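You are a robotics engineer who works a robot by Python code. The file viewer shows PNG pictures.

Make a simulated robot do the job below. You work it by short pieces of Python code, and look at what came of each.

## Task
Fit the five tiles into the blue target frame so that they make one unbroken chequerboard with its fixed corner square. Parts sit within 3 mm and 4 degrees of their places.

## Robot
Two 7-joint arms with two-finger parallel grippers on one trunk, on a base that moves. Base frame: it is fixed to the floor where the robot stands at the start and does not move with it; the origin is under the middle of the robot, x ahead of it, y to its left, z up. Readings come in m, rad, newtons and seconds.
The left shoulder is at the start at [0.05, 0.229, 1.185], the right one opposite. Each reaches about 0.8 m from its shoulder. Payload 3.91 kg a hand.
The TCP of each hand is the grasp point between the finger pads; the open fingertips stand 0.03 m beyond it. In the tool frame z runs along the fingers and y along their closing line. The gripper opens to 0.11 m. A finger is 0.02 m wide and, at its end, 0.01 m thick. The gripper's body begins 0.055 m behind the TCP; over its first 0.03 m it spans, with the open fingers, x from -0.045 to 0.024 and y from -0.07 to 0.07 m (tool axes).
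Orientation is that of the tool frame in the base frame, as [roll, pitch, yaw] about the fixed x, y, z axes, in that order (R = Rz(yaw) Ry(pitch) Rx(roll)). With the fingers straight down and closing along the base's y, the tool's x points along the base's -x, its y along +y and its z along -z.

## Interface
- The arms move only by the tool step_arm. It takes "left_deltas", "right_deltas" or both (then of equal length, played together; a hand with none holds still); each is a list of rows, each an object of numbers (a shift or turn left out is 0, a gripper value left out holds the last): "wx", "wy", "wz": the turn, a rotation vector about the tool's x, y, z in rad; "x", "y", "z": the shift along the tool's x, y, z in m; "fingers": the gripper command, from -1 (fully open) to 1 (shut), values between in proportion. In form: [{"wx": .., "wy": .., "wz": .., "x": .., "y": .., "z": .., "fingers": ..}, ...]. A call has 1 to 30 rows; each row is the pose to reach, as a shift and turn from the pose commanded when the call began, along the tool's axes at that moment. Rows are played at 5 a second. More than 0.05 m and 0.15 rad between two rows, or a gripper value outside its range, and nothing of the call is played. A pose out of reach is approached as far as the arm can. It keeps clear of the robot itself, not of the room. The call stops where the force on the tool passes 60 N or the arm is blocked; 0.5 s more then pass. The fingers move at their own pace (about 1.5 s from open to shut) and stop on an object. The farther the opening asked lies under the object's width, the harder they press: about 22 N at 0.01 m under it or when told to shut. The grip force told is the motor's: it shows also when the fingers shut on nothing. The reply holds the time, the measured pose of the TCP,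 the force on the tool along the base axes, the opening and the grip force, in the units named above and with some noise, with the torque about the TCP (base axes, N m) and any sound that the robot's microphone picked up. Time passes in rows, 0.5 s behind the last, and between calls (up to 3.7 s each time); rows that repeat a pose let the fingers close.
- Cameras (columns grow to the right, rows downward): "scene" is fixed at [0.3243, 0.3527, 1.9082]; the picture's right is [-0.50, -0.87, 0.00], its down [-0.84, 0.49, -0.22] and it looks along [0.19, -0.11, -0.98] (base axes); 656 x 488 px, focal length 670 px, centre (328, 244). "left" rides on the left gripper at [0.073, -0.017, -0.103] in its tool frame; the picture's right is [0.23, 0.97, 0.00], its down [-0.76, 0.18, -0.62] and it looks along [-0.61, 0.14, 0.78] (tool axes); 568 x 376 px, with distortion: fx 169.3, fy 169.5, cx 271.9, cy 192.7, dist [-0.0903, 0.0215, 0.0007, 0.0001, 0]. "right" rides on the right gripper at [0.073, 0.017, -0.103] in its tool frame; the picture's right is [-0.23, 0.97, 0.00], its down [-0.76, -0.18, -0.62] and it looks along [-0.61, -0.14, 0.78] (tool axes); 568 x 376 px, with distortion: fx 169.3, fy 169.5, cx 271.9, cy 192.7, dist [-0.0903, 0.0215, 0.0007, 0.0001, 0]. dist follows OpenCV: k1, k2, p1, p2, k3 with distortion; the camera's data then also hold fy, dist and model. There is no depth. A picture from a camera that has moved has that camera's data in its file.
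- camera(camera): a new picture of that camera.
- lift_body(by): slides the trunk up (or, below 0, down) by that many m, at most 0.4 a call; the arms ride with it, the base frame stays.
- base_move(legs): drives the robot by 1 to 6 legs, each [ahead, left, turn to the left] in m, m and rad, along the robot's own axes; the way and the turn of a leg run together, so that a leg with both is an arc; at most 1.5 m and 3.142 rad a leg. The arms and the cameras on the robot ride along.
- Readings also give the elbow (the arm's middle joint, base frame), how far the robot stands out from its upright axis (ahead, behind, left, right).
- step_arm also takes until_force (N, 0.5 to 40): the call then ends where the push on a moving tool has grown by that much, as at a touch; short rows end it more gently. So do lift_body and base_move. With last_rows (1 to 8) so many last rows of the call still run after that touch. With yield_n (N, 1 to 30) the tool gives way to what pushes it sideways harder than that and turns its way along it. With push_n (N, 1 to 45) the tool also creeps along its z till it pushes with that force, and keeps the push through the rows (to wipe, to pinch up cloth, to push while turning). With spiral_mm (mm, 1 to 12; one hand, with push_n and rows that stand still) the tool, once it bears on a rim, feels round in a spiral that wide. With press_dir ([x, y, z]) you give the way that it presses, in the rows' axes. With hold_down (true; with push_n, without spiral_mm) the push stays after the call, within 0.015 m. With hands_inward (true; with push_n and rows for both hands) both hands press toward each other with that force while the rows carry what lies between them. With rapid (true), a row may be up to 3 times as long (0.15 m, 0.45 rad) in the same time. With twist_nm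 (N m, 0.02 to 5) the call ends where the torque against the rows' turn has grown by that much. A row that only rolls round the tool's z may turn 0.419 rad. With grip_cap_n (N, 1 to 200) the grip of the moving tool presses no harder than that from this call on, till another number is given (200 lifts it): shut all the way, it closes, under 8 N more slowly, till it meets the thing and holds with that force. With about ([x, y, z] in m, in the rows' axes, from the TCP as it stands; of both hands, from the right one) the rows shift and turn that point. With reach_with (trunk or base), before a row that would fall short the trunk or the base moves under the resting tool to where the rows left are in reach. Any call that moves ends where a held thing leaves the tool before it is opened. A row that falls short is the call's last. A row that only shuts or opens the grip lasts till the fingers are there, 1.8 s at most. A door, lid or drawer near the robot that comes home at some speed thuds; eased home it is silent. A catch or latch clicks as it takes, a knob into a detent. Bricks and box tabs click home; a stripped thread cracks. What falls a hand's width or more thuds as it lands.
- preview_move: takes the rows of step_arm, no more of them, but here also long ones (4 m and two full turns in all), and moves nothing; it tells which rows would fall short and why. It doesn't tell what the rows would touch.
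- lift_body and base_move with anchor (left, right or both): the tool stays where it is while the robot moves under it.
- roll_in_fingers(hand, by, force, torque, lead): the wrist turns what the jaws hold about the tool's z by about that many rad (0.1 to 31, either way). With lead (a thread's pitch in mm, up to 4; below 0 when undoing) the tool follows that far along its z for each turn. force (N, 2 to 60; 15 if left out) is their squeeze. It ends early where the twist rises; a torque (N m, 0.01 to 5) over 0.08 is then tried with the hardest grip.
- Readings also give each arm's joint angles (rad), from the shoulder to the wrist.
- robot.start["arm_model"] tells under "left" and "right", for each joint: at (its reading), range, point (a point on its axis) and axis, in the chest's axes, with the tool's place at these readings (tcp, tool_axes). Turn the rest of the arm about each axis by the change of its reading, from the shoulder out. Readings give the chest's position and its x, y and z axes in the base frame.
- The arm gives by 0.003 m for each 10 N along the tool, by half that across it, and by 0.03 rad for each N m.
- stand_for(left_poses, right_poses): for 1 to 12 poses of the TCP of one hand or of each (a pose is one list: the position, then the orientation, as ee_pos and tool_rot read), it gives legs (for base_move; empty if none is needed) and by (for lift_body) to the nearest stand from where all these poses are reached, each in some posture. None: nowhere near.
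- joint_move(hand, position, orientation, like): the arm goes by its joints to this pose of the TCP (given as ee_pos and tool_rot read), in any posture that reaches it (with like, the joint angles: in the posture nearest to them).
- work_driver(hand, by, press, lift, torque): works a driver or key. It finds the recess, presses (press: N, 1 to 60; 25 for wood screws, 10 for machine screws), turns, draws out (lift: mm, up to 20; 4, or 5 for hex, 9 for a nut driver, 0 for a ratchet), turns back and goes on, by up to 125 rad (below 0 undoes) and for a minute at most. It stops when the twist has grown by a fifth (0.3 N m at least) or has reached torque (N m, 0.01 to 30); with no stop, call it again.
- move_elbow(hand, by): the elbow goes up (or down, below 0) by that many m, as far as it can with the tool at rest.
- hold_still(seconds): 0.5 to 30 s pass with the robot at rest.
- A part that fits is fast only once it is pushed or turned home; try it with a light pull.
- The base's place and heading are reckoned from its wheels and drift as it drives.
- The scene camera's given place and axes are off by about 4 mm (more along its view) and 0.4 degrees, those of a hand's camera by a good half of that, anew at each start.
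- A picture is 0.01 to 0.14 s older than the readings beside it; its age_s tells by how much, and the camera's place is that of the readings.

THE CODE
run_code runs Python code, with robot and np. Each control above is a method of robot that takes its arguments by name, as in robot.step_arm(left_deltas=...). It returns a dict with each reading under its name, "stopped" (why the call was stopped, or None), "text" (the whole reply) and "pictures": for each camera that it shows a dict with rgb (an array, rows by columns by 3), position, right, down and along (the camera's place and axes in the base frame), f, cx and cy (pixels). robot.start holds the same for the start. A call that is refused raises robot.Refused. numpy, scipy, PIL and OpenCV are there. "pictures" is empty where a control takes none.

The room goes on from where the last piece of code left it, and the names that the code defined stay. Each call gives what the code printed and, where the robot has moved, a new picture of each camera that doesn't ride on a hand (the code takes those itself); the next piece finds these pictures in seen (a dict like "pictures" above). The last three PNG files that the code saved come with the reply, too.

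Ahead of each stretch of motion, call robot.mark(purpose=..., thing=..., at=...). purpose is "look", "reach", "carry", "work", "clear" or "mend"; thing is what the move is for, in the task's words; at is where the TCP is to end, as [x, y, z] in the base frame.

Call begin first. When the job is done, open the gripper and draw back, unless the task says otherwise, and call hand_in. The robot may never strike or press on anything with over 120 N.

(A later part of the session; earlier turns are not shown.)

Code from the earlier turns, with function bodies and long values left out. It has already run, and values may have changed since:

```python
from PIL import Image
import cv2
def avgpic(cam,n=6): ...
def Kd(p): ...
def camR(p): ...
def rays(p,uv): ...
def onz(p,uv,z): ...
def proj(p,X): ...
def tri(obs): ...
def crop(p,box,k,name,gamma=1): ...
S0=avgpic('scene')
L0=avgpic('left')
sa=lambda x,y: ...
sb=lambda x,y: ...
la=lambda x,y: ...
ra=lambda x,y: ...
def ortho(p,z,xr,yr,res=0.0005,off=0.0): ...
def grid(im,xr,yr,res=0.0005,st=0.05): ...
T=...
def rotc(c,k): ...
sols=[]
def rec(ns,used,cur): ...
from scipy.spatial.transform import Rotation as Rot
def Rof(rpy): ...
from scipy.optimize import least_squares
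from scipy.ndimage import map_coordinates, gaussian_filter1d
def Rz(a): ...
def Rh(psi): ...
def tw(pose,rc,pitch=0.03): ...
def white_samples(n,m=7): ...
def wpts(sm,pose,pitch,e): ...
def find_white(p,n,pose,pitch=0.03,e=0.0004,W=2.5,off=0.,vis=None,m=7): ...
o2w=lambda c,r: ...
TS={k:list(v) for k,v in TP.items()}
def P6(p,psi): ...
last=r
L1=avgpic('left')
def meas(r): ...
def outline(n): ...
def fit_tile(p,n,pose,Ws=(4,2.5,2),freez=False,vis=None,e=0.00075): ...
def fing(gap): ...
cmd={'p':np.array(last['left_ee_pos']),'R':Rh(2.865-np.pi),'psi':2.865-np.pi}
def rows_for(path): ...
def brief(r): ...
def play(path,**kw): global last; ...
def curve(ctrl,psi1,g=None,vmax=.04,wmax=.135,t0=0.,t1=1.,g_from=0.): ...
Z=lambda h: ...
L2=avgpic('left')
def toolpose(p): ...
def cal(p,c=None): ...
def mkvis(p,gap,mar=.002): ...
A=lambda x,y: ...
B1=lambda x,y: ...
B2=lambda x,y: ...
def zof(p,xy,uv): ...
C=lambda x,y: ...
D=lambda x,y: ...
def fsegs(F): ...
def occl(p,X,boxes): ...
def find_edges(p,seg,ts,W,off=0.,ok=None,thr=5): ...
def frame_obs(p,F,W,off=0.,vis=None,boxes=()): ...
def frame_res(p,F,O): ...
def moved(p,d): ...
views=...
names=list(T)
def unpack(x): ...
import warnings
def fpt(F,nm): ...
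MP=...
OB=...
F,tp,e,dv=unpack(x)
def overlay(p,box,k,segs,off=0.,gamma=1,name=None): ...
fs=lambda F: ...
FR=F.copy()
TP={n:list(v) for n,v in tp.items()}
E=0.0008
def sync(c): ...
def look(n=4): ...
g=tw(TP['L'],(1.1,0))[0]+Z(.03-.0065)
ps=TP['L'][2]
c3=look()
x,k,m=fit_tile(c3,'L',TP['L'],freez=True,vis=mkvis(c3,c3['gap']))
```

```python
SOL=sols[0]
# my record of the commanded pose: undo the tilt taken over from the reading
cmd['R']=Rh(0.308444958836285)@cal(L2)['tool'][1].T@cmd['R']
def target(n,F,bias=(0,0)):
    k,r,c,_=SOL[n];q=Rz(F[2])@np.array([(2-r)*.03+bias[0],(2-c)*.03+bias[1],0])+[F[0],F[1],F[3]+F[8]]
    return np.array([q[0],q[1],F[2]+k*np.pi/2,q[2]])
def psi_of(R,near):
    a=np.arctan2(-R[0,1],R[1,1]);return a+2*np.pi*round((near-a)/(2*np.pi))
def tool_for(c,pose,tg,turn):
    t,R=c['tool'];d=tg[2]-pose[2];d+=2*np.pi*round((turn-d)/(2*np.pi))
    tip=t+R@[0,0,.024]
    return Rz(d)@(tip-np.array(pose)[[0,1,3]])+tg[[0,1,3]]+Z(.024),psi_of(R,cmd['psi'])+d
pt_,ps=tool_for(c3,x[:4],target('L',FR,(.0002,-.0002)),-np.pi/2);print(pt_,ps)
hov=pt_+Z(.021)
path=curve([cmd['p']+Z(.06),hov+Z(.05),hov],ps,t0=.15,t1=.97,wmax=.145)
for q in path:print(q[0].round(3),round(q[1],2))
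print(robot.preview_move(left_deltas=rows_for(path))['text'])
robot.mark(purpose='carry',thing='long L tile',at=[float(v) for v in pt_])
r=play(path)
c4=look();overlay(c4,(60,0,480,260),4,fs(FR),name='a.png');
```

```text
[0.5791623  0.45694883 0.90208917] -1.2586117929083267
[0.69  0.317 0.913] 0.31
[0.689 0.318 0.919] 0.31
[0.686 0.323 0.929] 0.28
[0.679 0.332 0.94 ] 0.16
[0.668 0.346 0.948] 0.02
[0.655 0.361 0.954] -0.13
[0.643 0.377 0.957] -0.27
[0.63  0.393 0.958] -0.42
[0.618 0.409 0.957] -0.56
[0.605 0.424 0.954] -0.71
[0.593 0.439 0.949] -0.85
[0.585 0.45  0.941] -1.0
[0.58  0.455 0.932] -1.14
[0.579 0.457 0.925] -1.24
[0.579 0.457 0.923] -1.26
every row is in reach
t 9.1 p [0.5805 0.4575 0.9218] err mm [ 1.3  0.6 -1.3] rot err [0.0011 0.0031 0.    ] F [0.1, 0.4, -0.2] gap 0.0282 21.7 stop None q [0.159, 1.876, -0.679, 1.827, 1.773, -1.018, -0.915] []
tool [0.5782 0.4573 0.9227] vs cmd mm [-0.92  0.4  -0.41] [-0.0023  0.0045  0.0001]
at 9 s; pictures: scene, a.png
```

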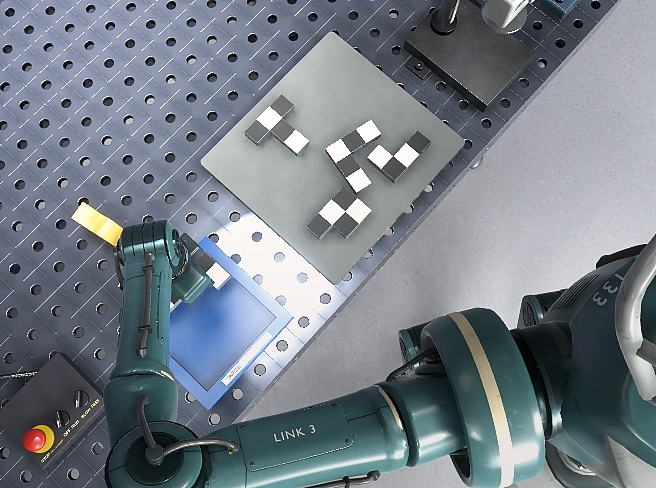

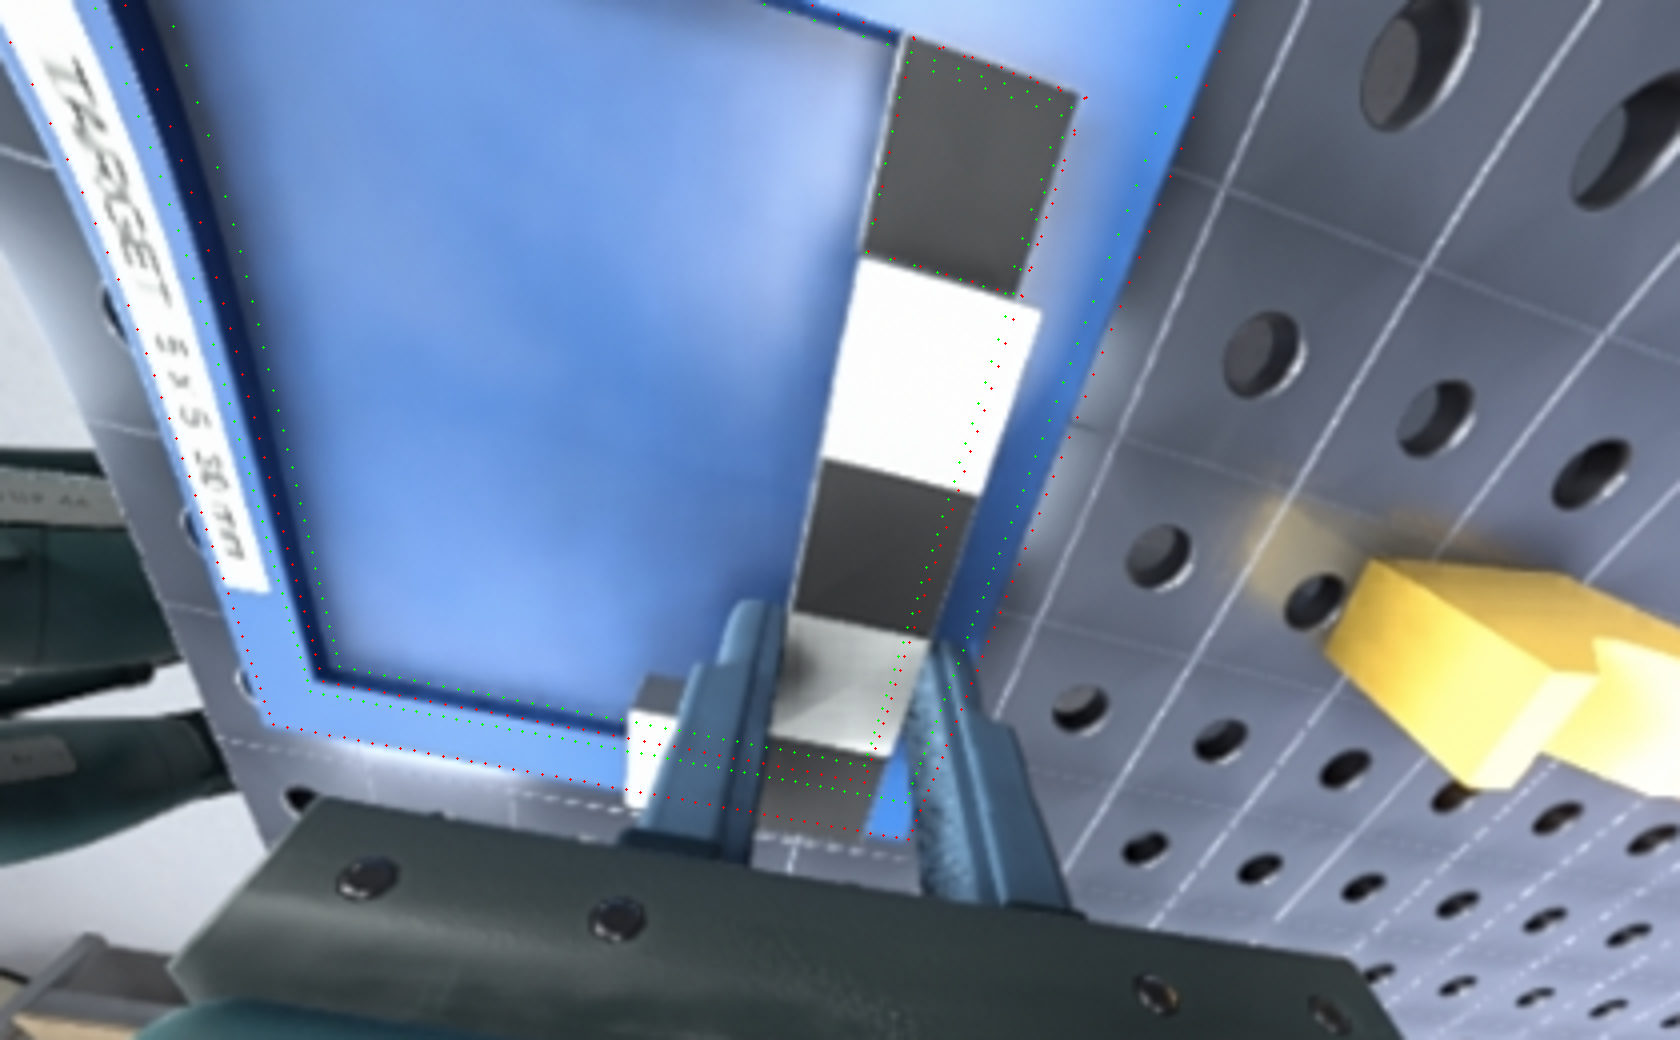

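```python
def boxes_of(n,pose,m=.002): return [(X*[1,1,0],pose[2],.015+m,pose[3]) for X in tw(pose,list(T[n]))]
def carried(c_old,pose,c_new):
    t0,R0_=c_old['tool'];t1,R1=c_new['tool'];dR=R1@R0_.T;q=dR@(np.array(pose)[[0,1,3]]-t0)+t1
    return np.array([q[0],q[1],pose[2]+np.arctan2(dR[1,0],dR[0,0]),q[2]])
PL={}
def localize(c,held=None,Ws=(4,2.5,1.5,1.2),skip=('ot2',),verbose=True):
    "camera pose against the frame (and fitted placed tiles)"
    vis=mkvis(c,c['gap']);hb=boxes_of(*held) if held else []
    bx=hb+[b for n in PL for b in boxes_of(n,PL[n])];ns=list(PL);x=np.r_[np.zeros(6),.35,np.concatenate([PL[n][:3] for n in ns]+[[]])];x0=x.copy();zt=FR[3]+FR[8]
    for W in Ws:
        q=moved(c,x);O={k:v for k,v in frame_obs(q,FR,W,0,vis,bx).items() if k not in skip}
        WO={n:find_white(q,n,[*x[7+3*i:10+3*i],zt],.03,E,W,0,lambda X:vis(X)&occl(q,X,hb)) for i,n in enumerate(ns)}
        def f(x):
            q=moved(c,x);r=[frame_res(q,FR,O),.5*x[:3]/.002,.5*x[3:5]/.0015,[.5*x[5]/.004,(x[6]-.35)*3],.3*(x[7:]-x0[7:])/np.tile([.0004,.0004,.005],len(ns))]
            for i,n in enumerate(ns):
                sm,ob,nn=WO[n]
                if len(sm):r.append(((proj(q,wpts(sm,[*x[7+3*i:10+3*i],zt],.03,E))-ob)*nn).sum(1)+x[6])
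            return np.concatenate(r)
        r_=least_squares(f,x,loss='soft_l1',f_scale=.3,x_scale='jac');x=r_.x
    q=moved(c,x);dR=Rot.from_rotvec(x[3:6]).as_matrix();t,R=c['tool'];q['tool']=(q['position']+dR@(t-c['position']),dR@R)
    q['placed']={n:np.array([*x[7+3*i:10+3*i],zt]) for i,n in enumerate(ns)}
    if verbose:
        print('cam shift',x[:7].round(4),'tool',q['tool'][0].round(4),'med',np.median(np.abs(r_.fun)).round(2))
        print({k:(len(v[0]),round(float(np.median(frame_res(q,FR,{k:(v[0],1)}))),2)) for k,v in O.items()},{n:len(WO[n][0]) for n in ns})
        for n in ns: report(n,q['placed'][n])
    return q
def report(n,pose):
    tg=target(n,FR);d=(tw(pose,list(T[n]))-tw(tg,list(T[n])))@Rz(FR[2])*1e3
    print(n,'off mm (far,left,up)',d.mean(0).round(2),'deg',round(np.degrees((pose[2]-tg[2]+np.pi)%(2*np.pi)-np.pi),2),'max',np.abs(d[:,:2]).max(0).round(2))
def tsegs(n,pose,col=(255,255,0)): return [(tw(pose,sg),col) for sg in outline(n)]
xL=x[:4].copy();h=carried(c3,xL,c4)
q4=localize(c4,('L',h));h=carried(c3,xL,q4);report('L',h)
xh,k,m=fit_tile(q4,'L',h,Ws=(2.5,2),freez=True,vis=mkvis(q4,q4['gap']),e=E);report('L',xh[:4]);print(k,m,xh[4])
overlay(q4,(60,0,480,260),4,fs(FR)+tsegs('L',xh[:4]),name='a.png');
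print([robot.camera(camera='left')['pictures']['left']['position'] for _ in range(2)],avgpic('left',1)['position'],cal(avgpic('left',1))['tool'][0],c4['tool'][0])
```

```text
cam shift [ 0.0013  0.0007 -0.0011 -0.0003 -0.001   0.0014  0.35  ] tool [0.5797 0.458  0.9216] med 0.1
{'ot0': (16, 0.04), 'st0': (6, -0.11), 'ib1': (2, 0.09), 'st1': (6, -0.01), 'it2': (20, 0.2), 'ib2': (21, -0.01), 'ot3': (12, 0.19), 'it3': (13, 0.3), 'ib3': (12, -0.1)} {}
L off mm (far,left,up) [ 0.94  0.62 19.32] deg 0.08 max [0.99 0.63]
L off mm (far,left,up) [ 0.84  0.6  19.46] deg 0.14 max [0.93 0.61]
42 0.14777315179893963 0.4099478299543978
[array([0.54  , 0.5218, 1.0257]), array([0.54  , 0.5218, 1.0257])] [0.54   0.5218 1.0257] [0.57824251 0.45734534 0.92267807] [0.57824251 0.45734534 0.92267807]
at 9 s; pictures: a.png
```

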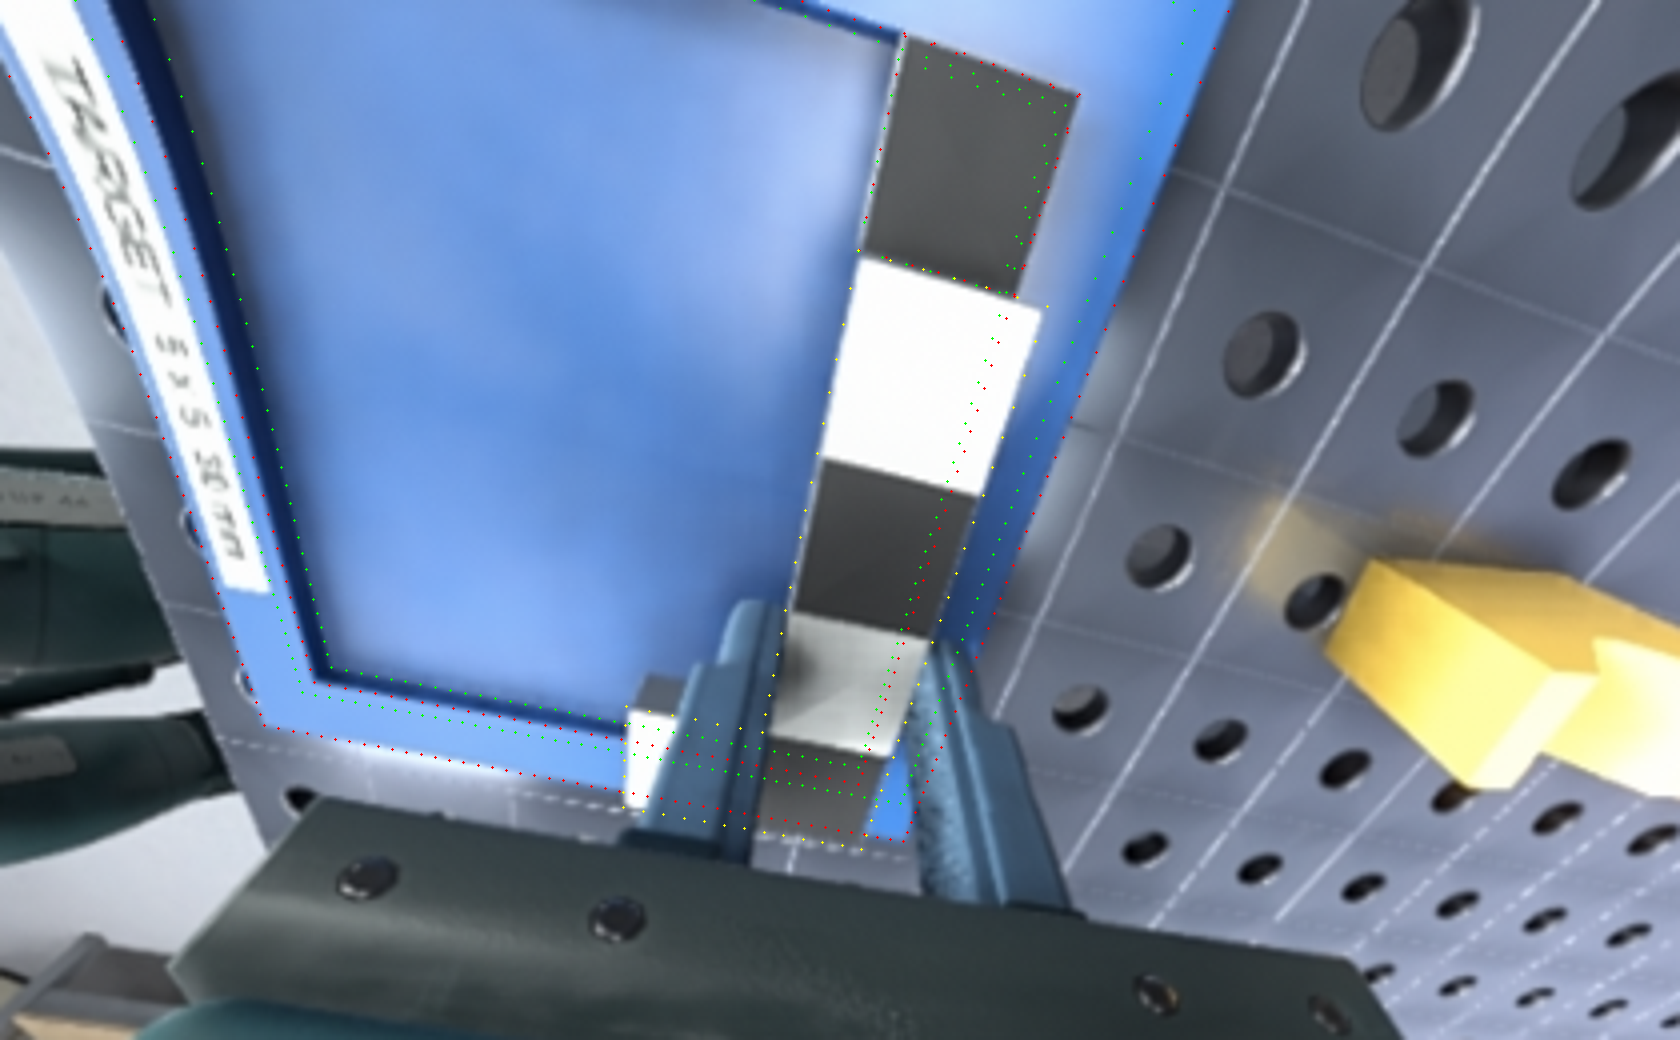

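```python
def lower(n,pose,bias,extra=.0012,stop_above=0.,force=4):
    tg=target(n,FR,bias);cells=list(T[n]);d=(tw(tg,cells)-tw(pose,cells)).mean(0);da=(tg[2]-pose[2]+np.pi)%(2*np.pi)-np.pi
    p0=cmd['p']+d*[1,1,0];ps=cmd['psi']+da;H=d[2]-extra+stop_above;N=int(np.ceil(-H/.0045))
    return play([(p0+Z(H*i/N),ps,None) for i in range(1,N+1)],until_force=force)
r=lower('L',xh[:4],(.0001,-.0001))
c5=look();q5=localize(c5,('L',carried(c3,xL,c5)));h=carried(c3,xL,q5);report('L',h)
xh,k,m=fit_tile(q5,'L',h,Ws=(2.5,2),freez=True,vis=mkvis(q5,q5['gap']),e=E);report('L',xh[:4]);print(k,m,xh[4])
overlay(q5,(60,0,480,260),4,fs(FR)+tsegs('L',xh[:4]),name='a.png');print(r['left_ft_torque'])
```

```text
t 10.9 p [0.5793 0.4562 0.9031] err mm [0.6 0.1 0.7] rot err [-0.0008  0.0025  0.0045] F [0.9, 0.2, 0.9] gap 0.0282 21.3 stop stopped in row 5 (left hand): the force on the tool changed by as much as was asked; the commanded pose now lies on the row's line, as far along as the tool got q [0.136, 1.834, -0.684, 1.813, 1.731, -0.993, -0.895] []
tool [0.5782 0.4576 0.9033] vs cmd mm [-0.44  1.53  0.84] [-0.0007  0.0019  0.0045]
cam shift [ 0.0008 -0.0001 -0.0006 -0.0004 -0.0008  0.0001  0.35  ] tool [0.5791 0.4574 0.9027] med 0.1
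{'ot0': (16, -0.0), 'st0': (6, -0.11), 'st1': (4, 0.04), 'it2': (19, 0.19), 'ib2': (20, -0.01), 'it3': (13, 0.5), 'ib3': (13, -0.1)} {}
L off mm (far,left,up) [0.29 0.24 0.4 ] deg 0.13 max [0.37 0.25]
L off mm (far,left,up) [0.31 0.16 0.45] deg 0.2 max [0.43 0.18]
43 0.10998862343641669 0.39664556314717536
[-0.02, -0.03, -0.01]
at 11 s; pictures: scene, a.png
```

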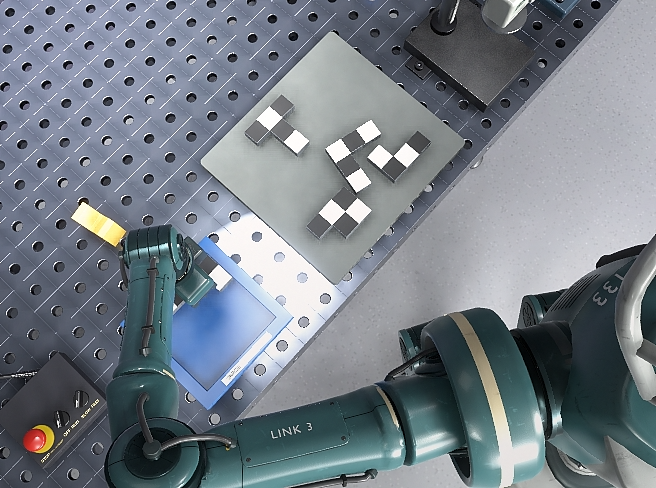

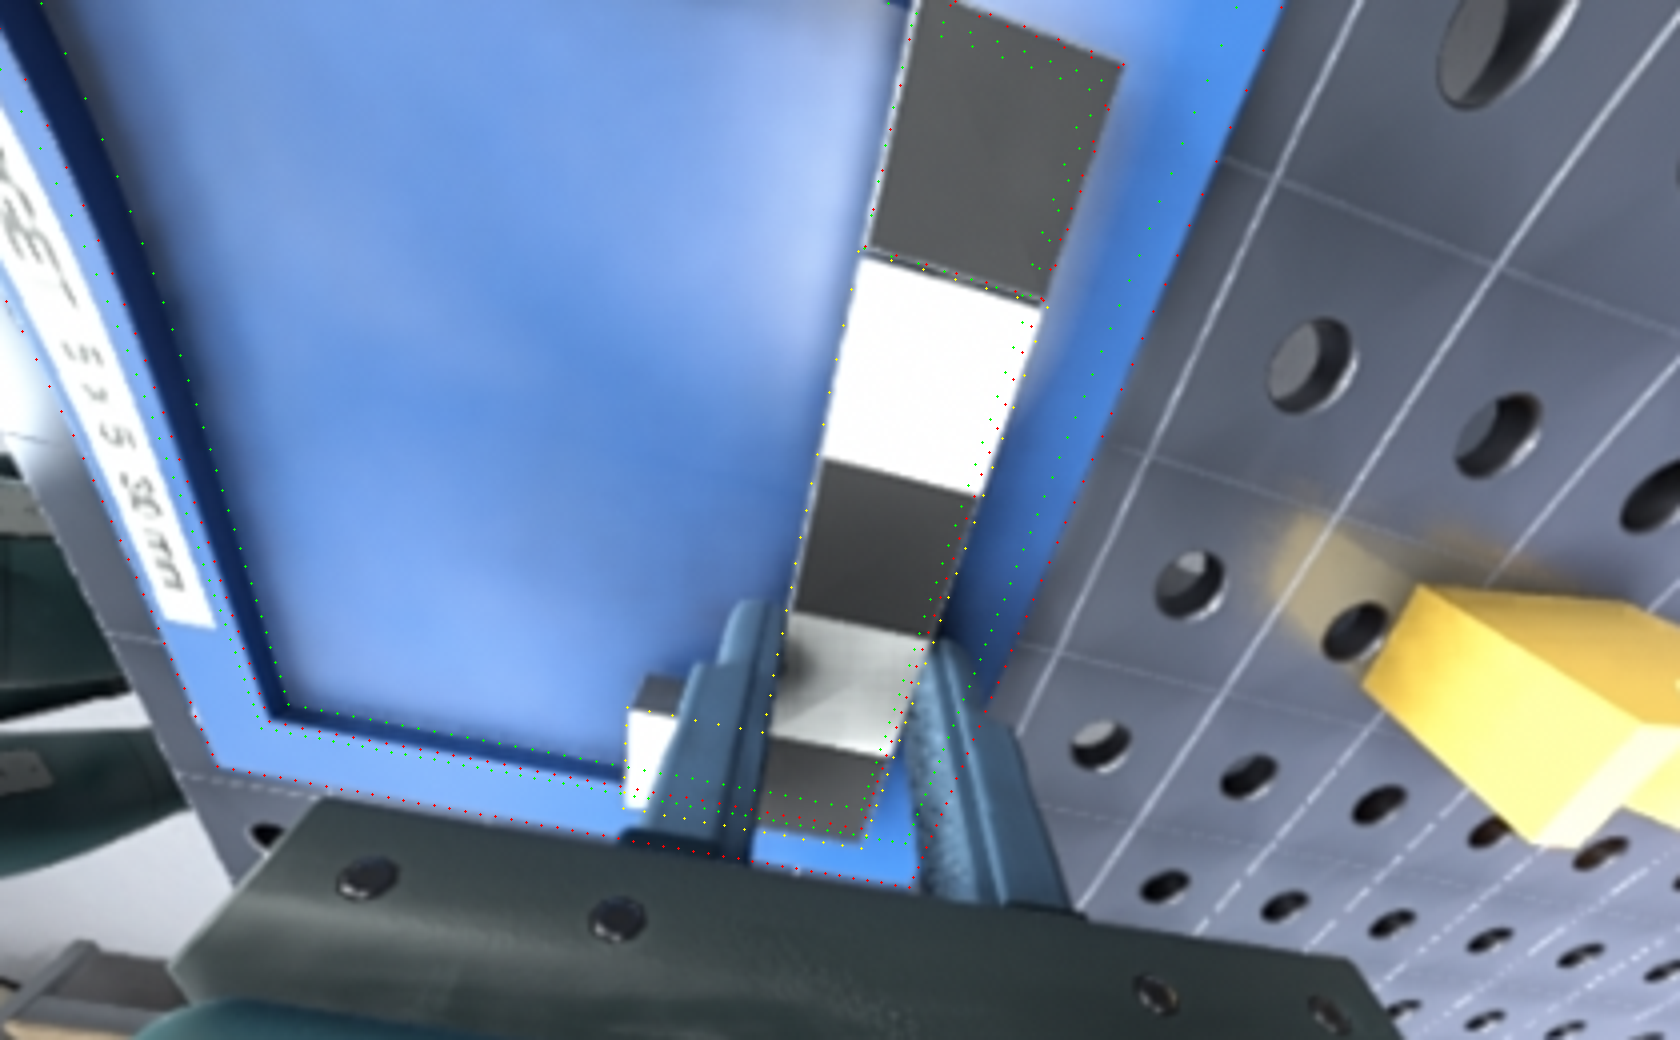

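```python
PL['L']=xh[:4].copy();PL['L'][3]=FR[3]+FR[8]
cmd['p'][2]=.903
fl=lambda v:[float(a) for a in v]
robot.mark(purpose='clear',thing='long L tile',at=fl(cmd['p']))
play([(cmd['p'].copy(),cmd['psi'],fing(.038))])
gV=tw(TP['V'],(1.0,0))[0]+Z(.03-.0065);pre=gV+Z(.022)
robot.mark(purpose='reach',thing='V tile',at=fl(gV))
path=curve([cmd['p']+Z(.05),cmd['p']+Z(.07),pre+Z(.06),pre],TP['V'][2],t0=.15,t1=.97,wmax=.145)
for q in path[:4]:print(q[0].round(4),round(q[1],2))
pv=robot.preview_move(left_deltas=rows_for(path))['text'];print(pv);assert 'every row' in pv
r=play(path)
c6=look();fits={}
for n in 'VJP':
    x,k,m=fit_tile(c6,n,TP[n],Ws=(5,3,2),freez=True,vis=mkvis(c6,c6['gap']),e=E);print(n,x.round(4),(x[:4]-TP[n]).round(4),k,m);fits[n]=x[:4]
overlay(c6,(60,0,480,260),4,sum([tsegs(n,fits[n],(255,0,0)) for n in fits],[]),name='a.png');
```

```text
t 12.1 p [0.5802 0.4572 0.9028] err mm [ 1.5  1.1 -0.2] rot err [-0.0008  0.0025  0.0045] F [-0.1, -0.4, 0.0] gap 0.0382 0.2 stop None q [0.136, 1.833, -0.681, 1.813, 1.728, -0.997, -0.894] []
[0.5787 0.456  0.908 ] -1.26
[0.5788 0.4546 0.9228] -1.26
[0.5806 0.4411 0.9428] -1.2
[0.5846 0.4098 0.9568] -1.06
every row is in reach
t 15.4 p [0.6188 0.1529 0.9333] err mm [1.4 0.3 0.8] rot err [ 0.0035  0.0012 -0.0001] F [-0.3, -0.4, -0.9] gap 0.0382 0.0 stop None q [0.918, 0.881, -0.948, 1.908, 1.218, -1.784, 1.204] []
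tool [0.6191 0.1548 0.9335] vs cmd mm [1.7  2.21 1.08] [ 0.0058  0.0011 -0.0012]
V [0.6485 0.1568 0.0625 0.8877 0.2778] [ 0.0012  0.0022 -0.0053  0.0007] 74 0.08257811649966575
J [0.6064 0.1035 0.3111 0.8879 0.2283] [0.0008 0.0026 0.0006 0.0009] 56 0.05547542706990788
P [0.556  0.2448 0.3085 0.8879 0.2732] [ 0.0011  0.0024 -0.0026  0.0009] 56 0.06625237982497598
at 15 s; pictures: scene, a.png
```

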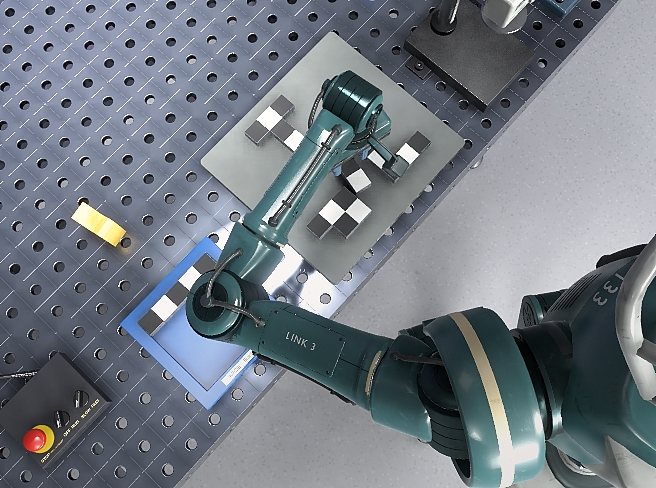

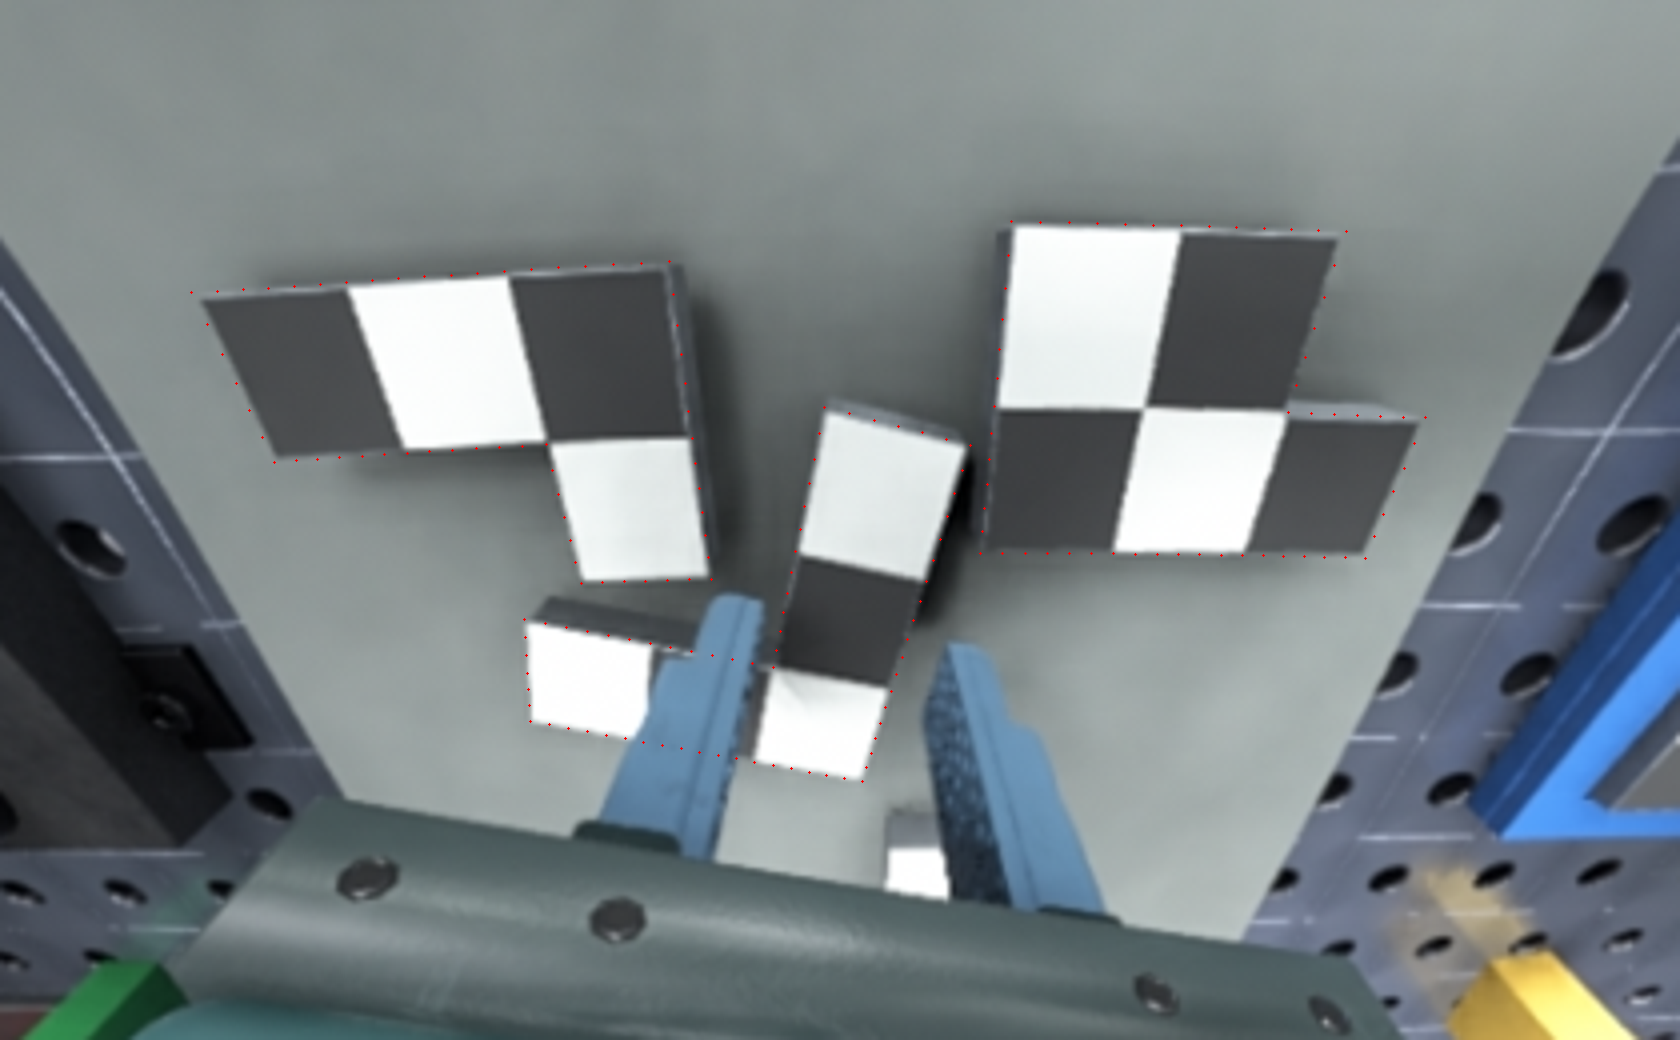

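```python
def grip(c,pose,rc,dpsi,depth=.0067):
    t,R=c['tool'];d=tw(pose,rc)[0]-Z(depth)-(t+R@[0,0,.03]);da=(pose[2]+dpsi-psi_of(R,0)+np.pi)%(2*np.pi)-np.pi
    print('delta',d.round(4),round(da,4));assert np.abs(d[:2]).max()<.008 and abs(da)<.08
    g=cmd['p']+d;ps=cmd['psi']+da
    return play([(g-Z(d[2]*.55),ps,None),(g-Z(d[2]*.15),ps,None),(g,ps,None),(g,ps,1.)])
def held_fit(c,n,pose,Ws=(3,2)):
    x,k,m=fit_tile(c,n,pose,Ws=Ws,freez=True,vis=mkvis(c,c['gap']),e=E);t,R=c['tool']
    print(n,'change',(x[:4]-pose).round(4),k,m.round(2),'grip depth',round(x[3]-(t+R@[0,0,.03])[2],4));return x[:4]
grip(c6,fits['V'],(.98,0),0)
cg=look();xg=held_fit(cg,'V',fits['V'])
overlay(cg,(60,0,480,260),3,tsegs('V',xg,(255,0,0)),name='a.png');
```

```text
delta [ 0.0001 -0.     -0.0226] -0.0041
t 16.9 p [0.6184 0.1525 0.911 ] err mm [ 0.9 -0.1  1.1] rot err [0.0054 0.0034 0.002 ] F [-0.3, 0.4, 0.8] gap 0.0283 21.9 stop None q [0.88, 0.876, -0.967, 1.89, 1.18, -1.738, 1.189] []
tool [0.6177 0.1526 0.9121] vs cmd mm [0.14 0.08 2.24] [0.0048 0.0008 0.0007]
V change [-0.001  -0.0019  0.0017  0.0008] 68 0.09 grip depth 0.0063
at 17 s; pictures: scene, a.png
```

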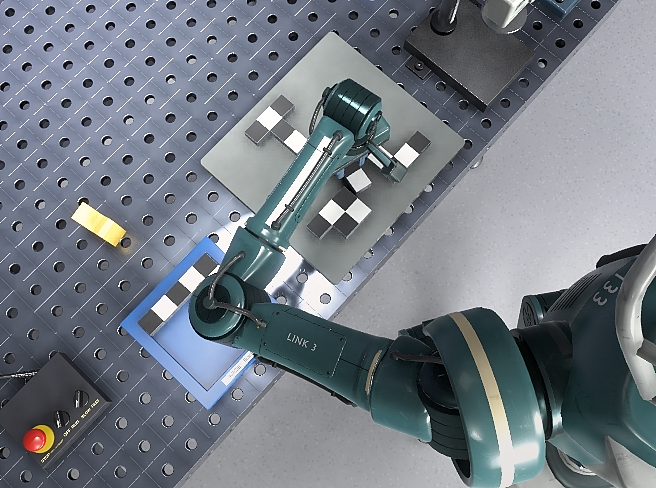

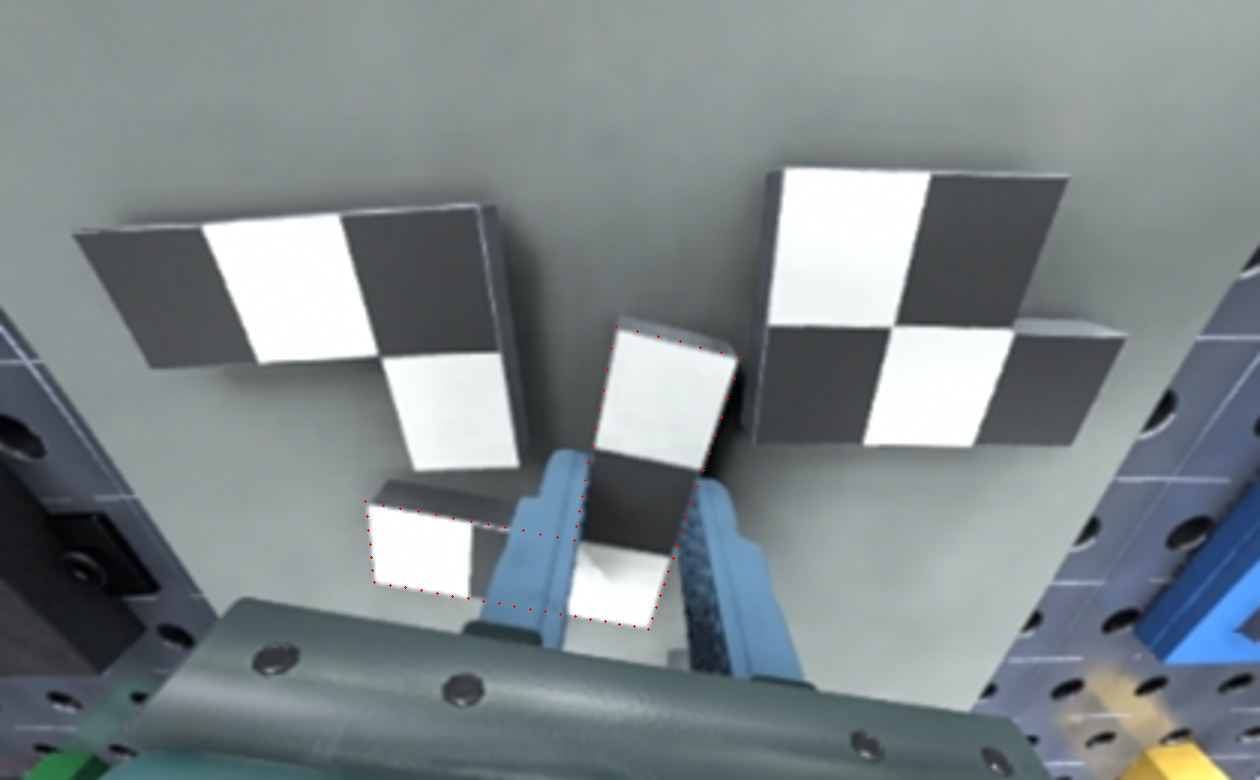

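```python
def carry(n,thing,turn,bias,hh=.021,t0=.18):
    pt_,ps=tool_for(cg,xg,target(n,FR,bias),turn);hov=pt_+Z(hh);p0=cmd['p']
    path=curve([p0+Z(.04),p0+Z(.05),p0+Z(.055),hov+Z(.045),hov+Z(.035),hov],ps,t0=t0,t1=.97,wmax=.145)
    print([((q[0]-p0)*1e3).round().tolist()+[round(q[1],2)] for q in path])
    pv=robot.preview_move(left_deltas=rows_for(path))['text'];print(pv);assert 'every row' in pv
    robot.mark(purpose='carry',thing=thing,at=fl(pt_));return play(path)
def check(n):
    c=look();q=localize(c,(n,carried(cg,xg,c)));h=carried(cg,xg,q);report(n,h)
    xh=held_fit(q,n,h);report(n,xh)
    overlay(q,(60,0,480,260),4,fs(FR)+tsegs(n,xh)+sum([tsegs(k,v,(255,0,255)) for k,v in q['placed'].items()],[]),name='a.png');return q,xh
carry('V','V tile',.25,(.0002,.0002))
q,xh=check('V')
```

```text
[[-0.0, 0.0, 4.0, 0.06], [-0.0, 0.0, 16.0, 0.06], [-2.0, 7.0, 34.0, 0.06], [-11.0, 32.0, 44.0, 0.07], [-22.0, 66.0, 48.0, 0.09], [-34.0, 103.0, 50.0, 0.12], [-46.0, 140.0, 52.0, 0.14], [-59.0, 177.0, 52.0, 0.16], [-71.0, 214.0, 51.0, 0.18], [-83.0, 251.0, 50.0, 0.2], [-95.0, 288.0, 48.0, 0.23], [-106.0, 322.0, 44.0, 0.25], [-115.0, 349.0, 39.0, 0.27], [-121.0, 365.0, 29.0, 0.29], [-122.0, 369.0, 18.0, 0.31], [-122.0, 369.0, 14.0, 0.31]]
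every row is in reach
t 20.4 p [0.4954 0.5217 0.9235] err mm [-0.2  0.1 -0.3] rot err [-0.0021  0.0046 -0.0002] F [-0.4, 0.4, -1.3] gap 0.0283 21.5 stop None q [0.696, 2.056, -1.316, 1.916, 1.785, -0.944, 0.429] []
tool [0.4959 0.5216 0.9239] vs cmd mm [ 0.28 -0.01  0.15] [-0.0037  0.002  -0.0004]
cam shift [ 0.      0.0004 -0.0006  0.0001  0.0004  0.0012  0.4527] tool [0.4959 0.5221 0.9233] med 0.09
{'ot1': (11, 0.01), 'ot3': (19, -0.0), 'it3': (14, 0.5), 'ib3': (14, -0.0)} {'L': 38}
L off mm (far,left,up) [0.27 0.04 0.  ] deg 0.22 max [0.41 0.06]
V off mm (far,left,up) [ 0.48  0.51 20.47] deg 0.04 max [0.52 0.53]
V change [-0.0002 -0.0001  0.002   0.0004] 64 0.09 grip depth 0.0066
V off mm (far,left,up) [ 0.29  0.44 20.88] deg 0.16 max [0.41 0.49]
at 20 s; pictures: scene, a.png
```

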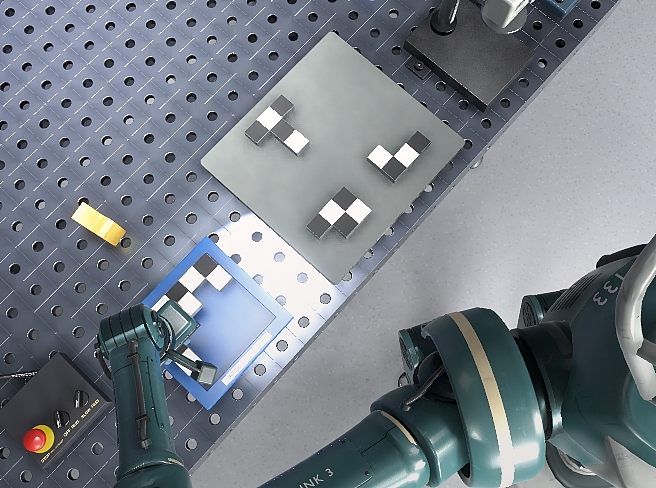

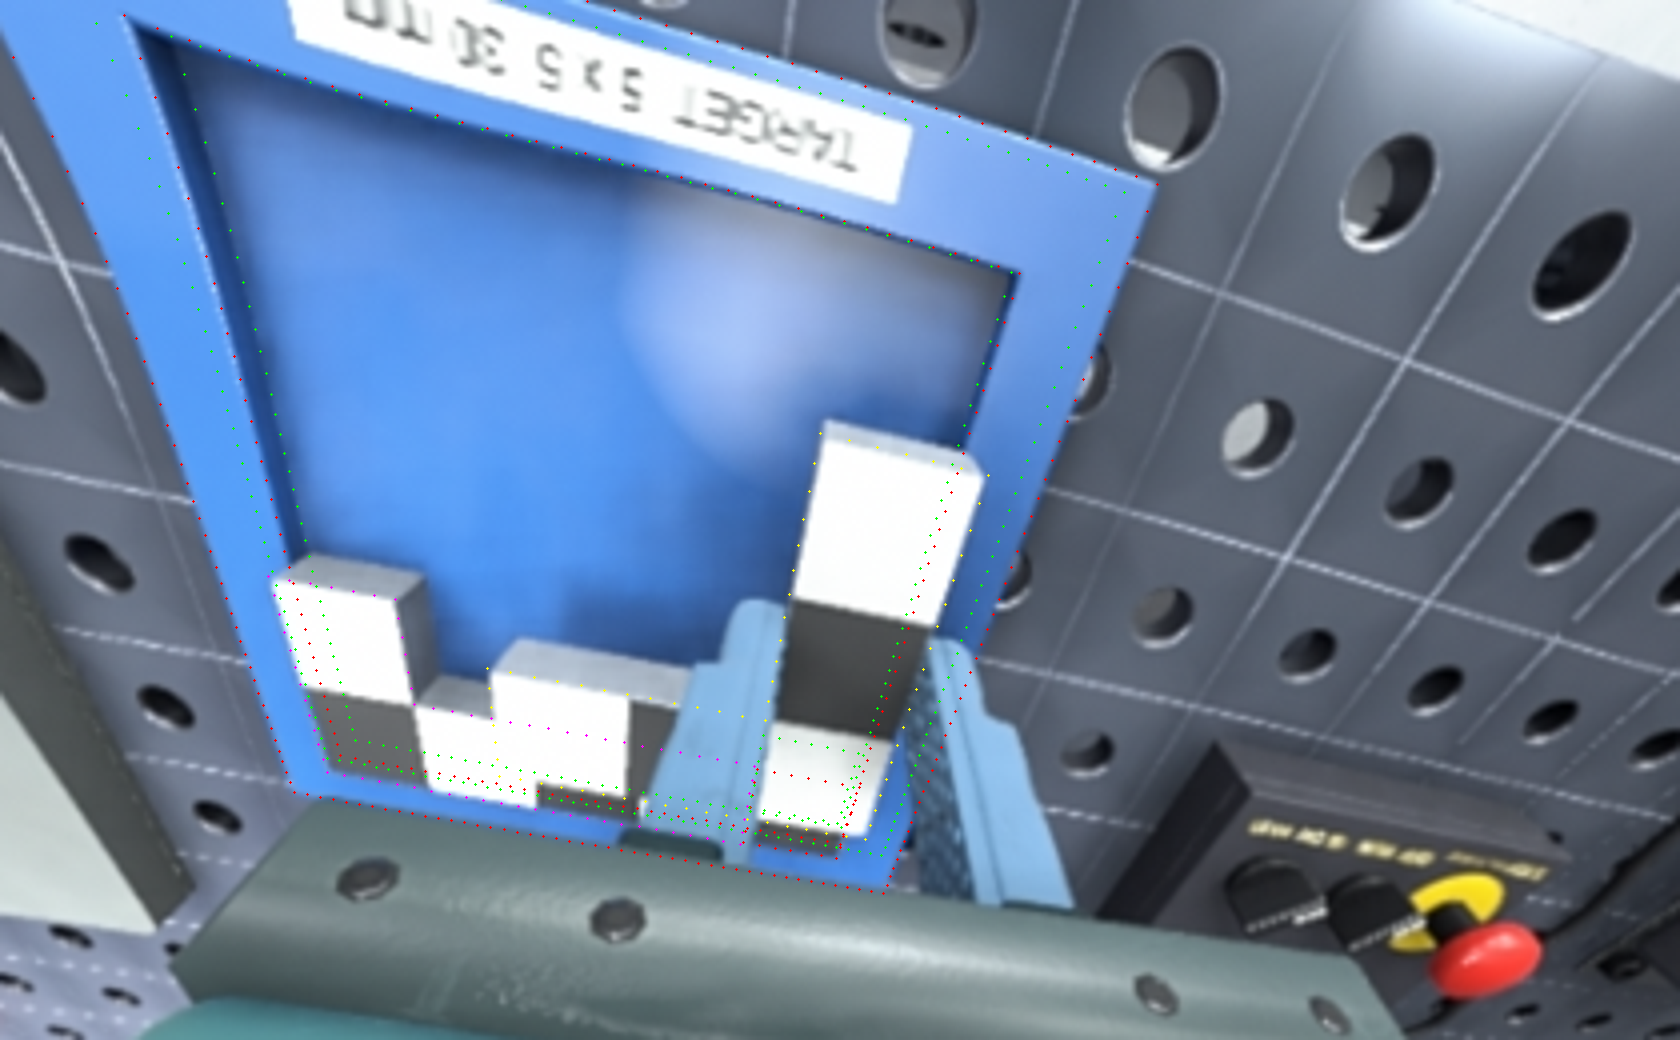

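```python
r=lower('V',xh,(.0002,.0002),extra=.0006)
q,xh=check('V');print(r['left_ft_torque'])
```

```text
t 22.2 p [0.4974 0.5224 0.9029] err mm [1.8 1.  0.6] rot err [-0.0015  0.0027  0.0026] F [1.0, 0.5, 0.6] gap 0.0283 21.8 stop stopped in row 5 (left hand): the force on the tool changed by as much as was asked; the commanded pose now lies on the row's line, as far along as the tool got q [0.679, 2.016, -1.347, 1.897, 1.756, -0.897, 0.445] []
tool [0.497  0.5229 0.9043] vs cmd mm [1.38 1.51 2.03] [0.0011 0.0018 0.0036]
cam shift [-0.0005 -0.0016 -0.001  -0.0002  0.0004 -0.0002  0.3804] tool [0.4964 0.5213 0.9033] med 0.1
{'ot1': (12, -0.0), 'ot3': (16, 0.01), 'it3': (14, 0.51), 'ib3': (14, -0.19)} {'L': 35}
L off mm (far,left,up) [ 0.41 -0.03  0.  ] deg 0.17 max [0.51 0.1 ]
V off mm (far,left,up) [ 0.83 -0.33  0.52] deg 0.04 max [0.85 0.36]
V change [-0.0002 -0.0001  0.0025  0.0004] 70 0.12 grip depth 0.0066
V off mm (far,left,up) [ 0.65 -0.37  0.91] deg 0.18 max [0.79 0.5 ]
[0.03, 0.02, -0.03]
at 22 s; pictures: scene, a.png
```

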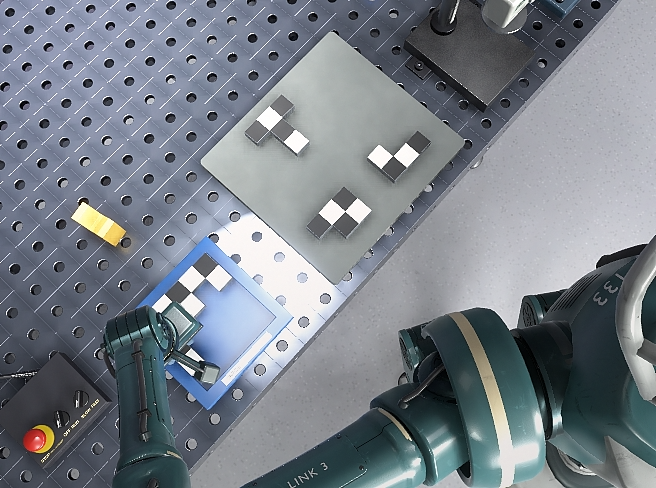

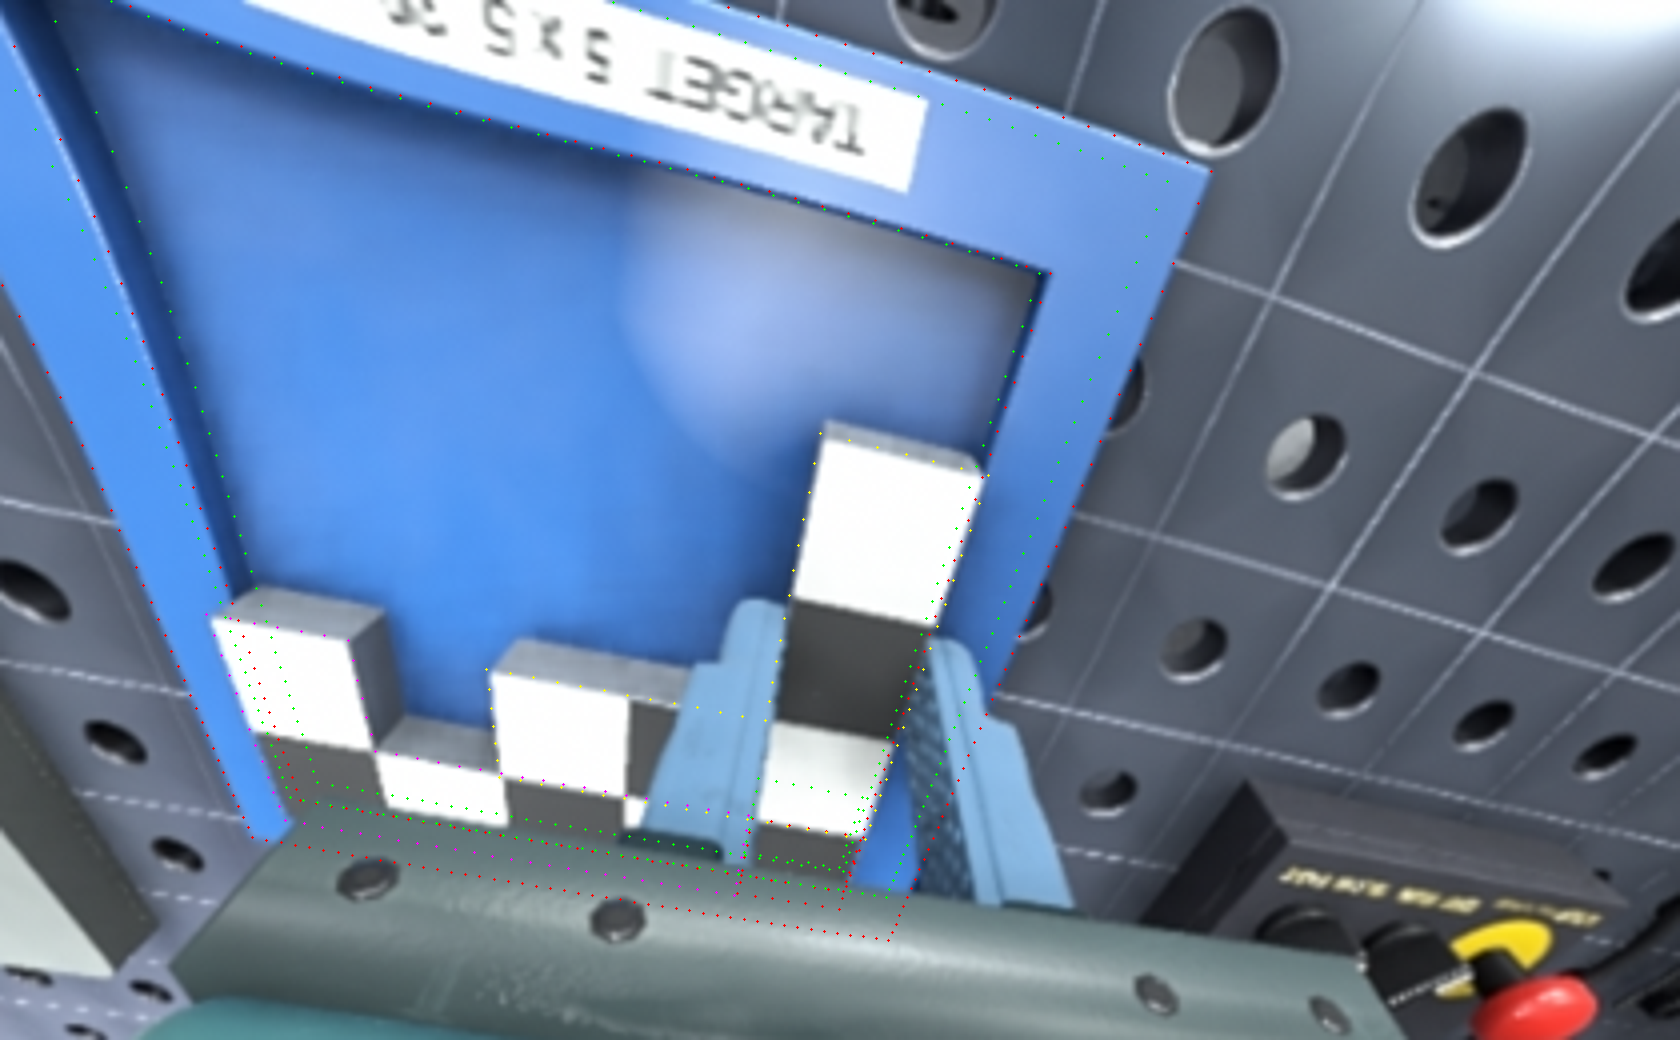

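```python
def release(n,thing,gap,dz=.0006):
    PL.update(q['placed']);PL[n]=xh.copy();PL[n][3]=FR[3]+FR[8]
    if last['stopped']: cmd['p'][2]+=dz
    robot.mark(purpose='clear',thing=thing,at=fl(cmd['p']))
    play([(cmd['p'].copy(),cmd['psi'],fing(gap))])
def reach(n,thing,rc,dpsi,gap,others=''):
    g=tw(TP[n],rc)[0]+Z(.03-.0065);pre=g+Z(.022);p0=cmd['p']
    path=curve([p0+Z(.05),p0+Z(.07),pre+Z(.06),pre],TP[n][2]+dpsi,fing(gap),t0=.15,t1=.97,wmax=.145,g_from=.25)
    pv=robot.preview_move(left_deltas=rows_for(path))['text'];print(len(path),pv);assert 'every row' in pv
    robot.mark(purpose='reach',thing=thing,at=fl(g));play(path)
    c=look();fits={}
    for k_ in n+others:
        x,k,m=fit_tile(c,k_,TP[k_],Ws=(5,3,2),freez=True,vis=mkvis(c,c['gap']),e=E);print(k_,x.round(4),(x[:4]-TP[k_]).round(4),k,m);fits[k_]=x[:4]
    overlay(c,(60,0,480,260),3,sum([tsegs(k_,fits[k_],(255,0,0)) for k_ in fits],[]),name='a.png');return c,fits[n]
release('V','V tile',.038)
cp,xp=reach('T','T tile',(.12,1),0,.100)
```

```text
t 22.8 p [0.4974 0.5224 0.9029] err mm [1.8 1.  0. ] rot err [-0.0015  0.0027  0.0026] F [-0.3, -0.5, -0.2] gap 0.0384 0.1 stop None q [0.679, 2.016, -1.347, 1.897, 1.756, -0.897, 0.447] []
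16 every row is in reach
t 26.3 p [0.7491 0.2241 0.9318] err mm [ 1.6  2.1 -0.7] rot err [0.0018 0.0027 0.0053] F [0.1, 0.0, 0.2] gap 0.1003 0.1 stop None q [1.026, 0.787, -0.862, 1.326, 1.127, -1.756, 0.956] []
tool [0.7481 0.2233 0.9347] vs cmd mm [0.64 1.35 2.2 ] [0.0021 0.0034 0.0031]
T [0.7416 0.2516 0.3153 0.887  0.2   ] [0. 0. 0. 0.] 0 0.0
at 26 s; pictures: scene, a.png
```

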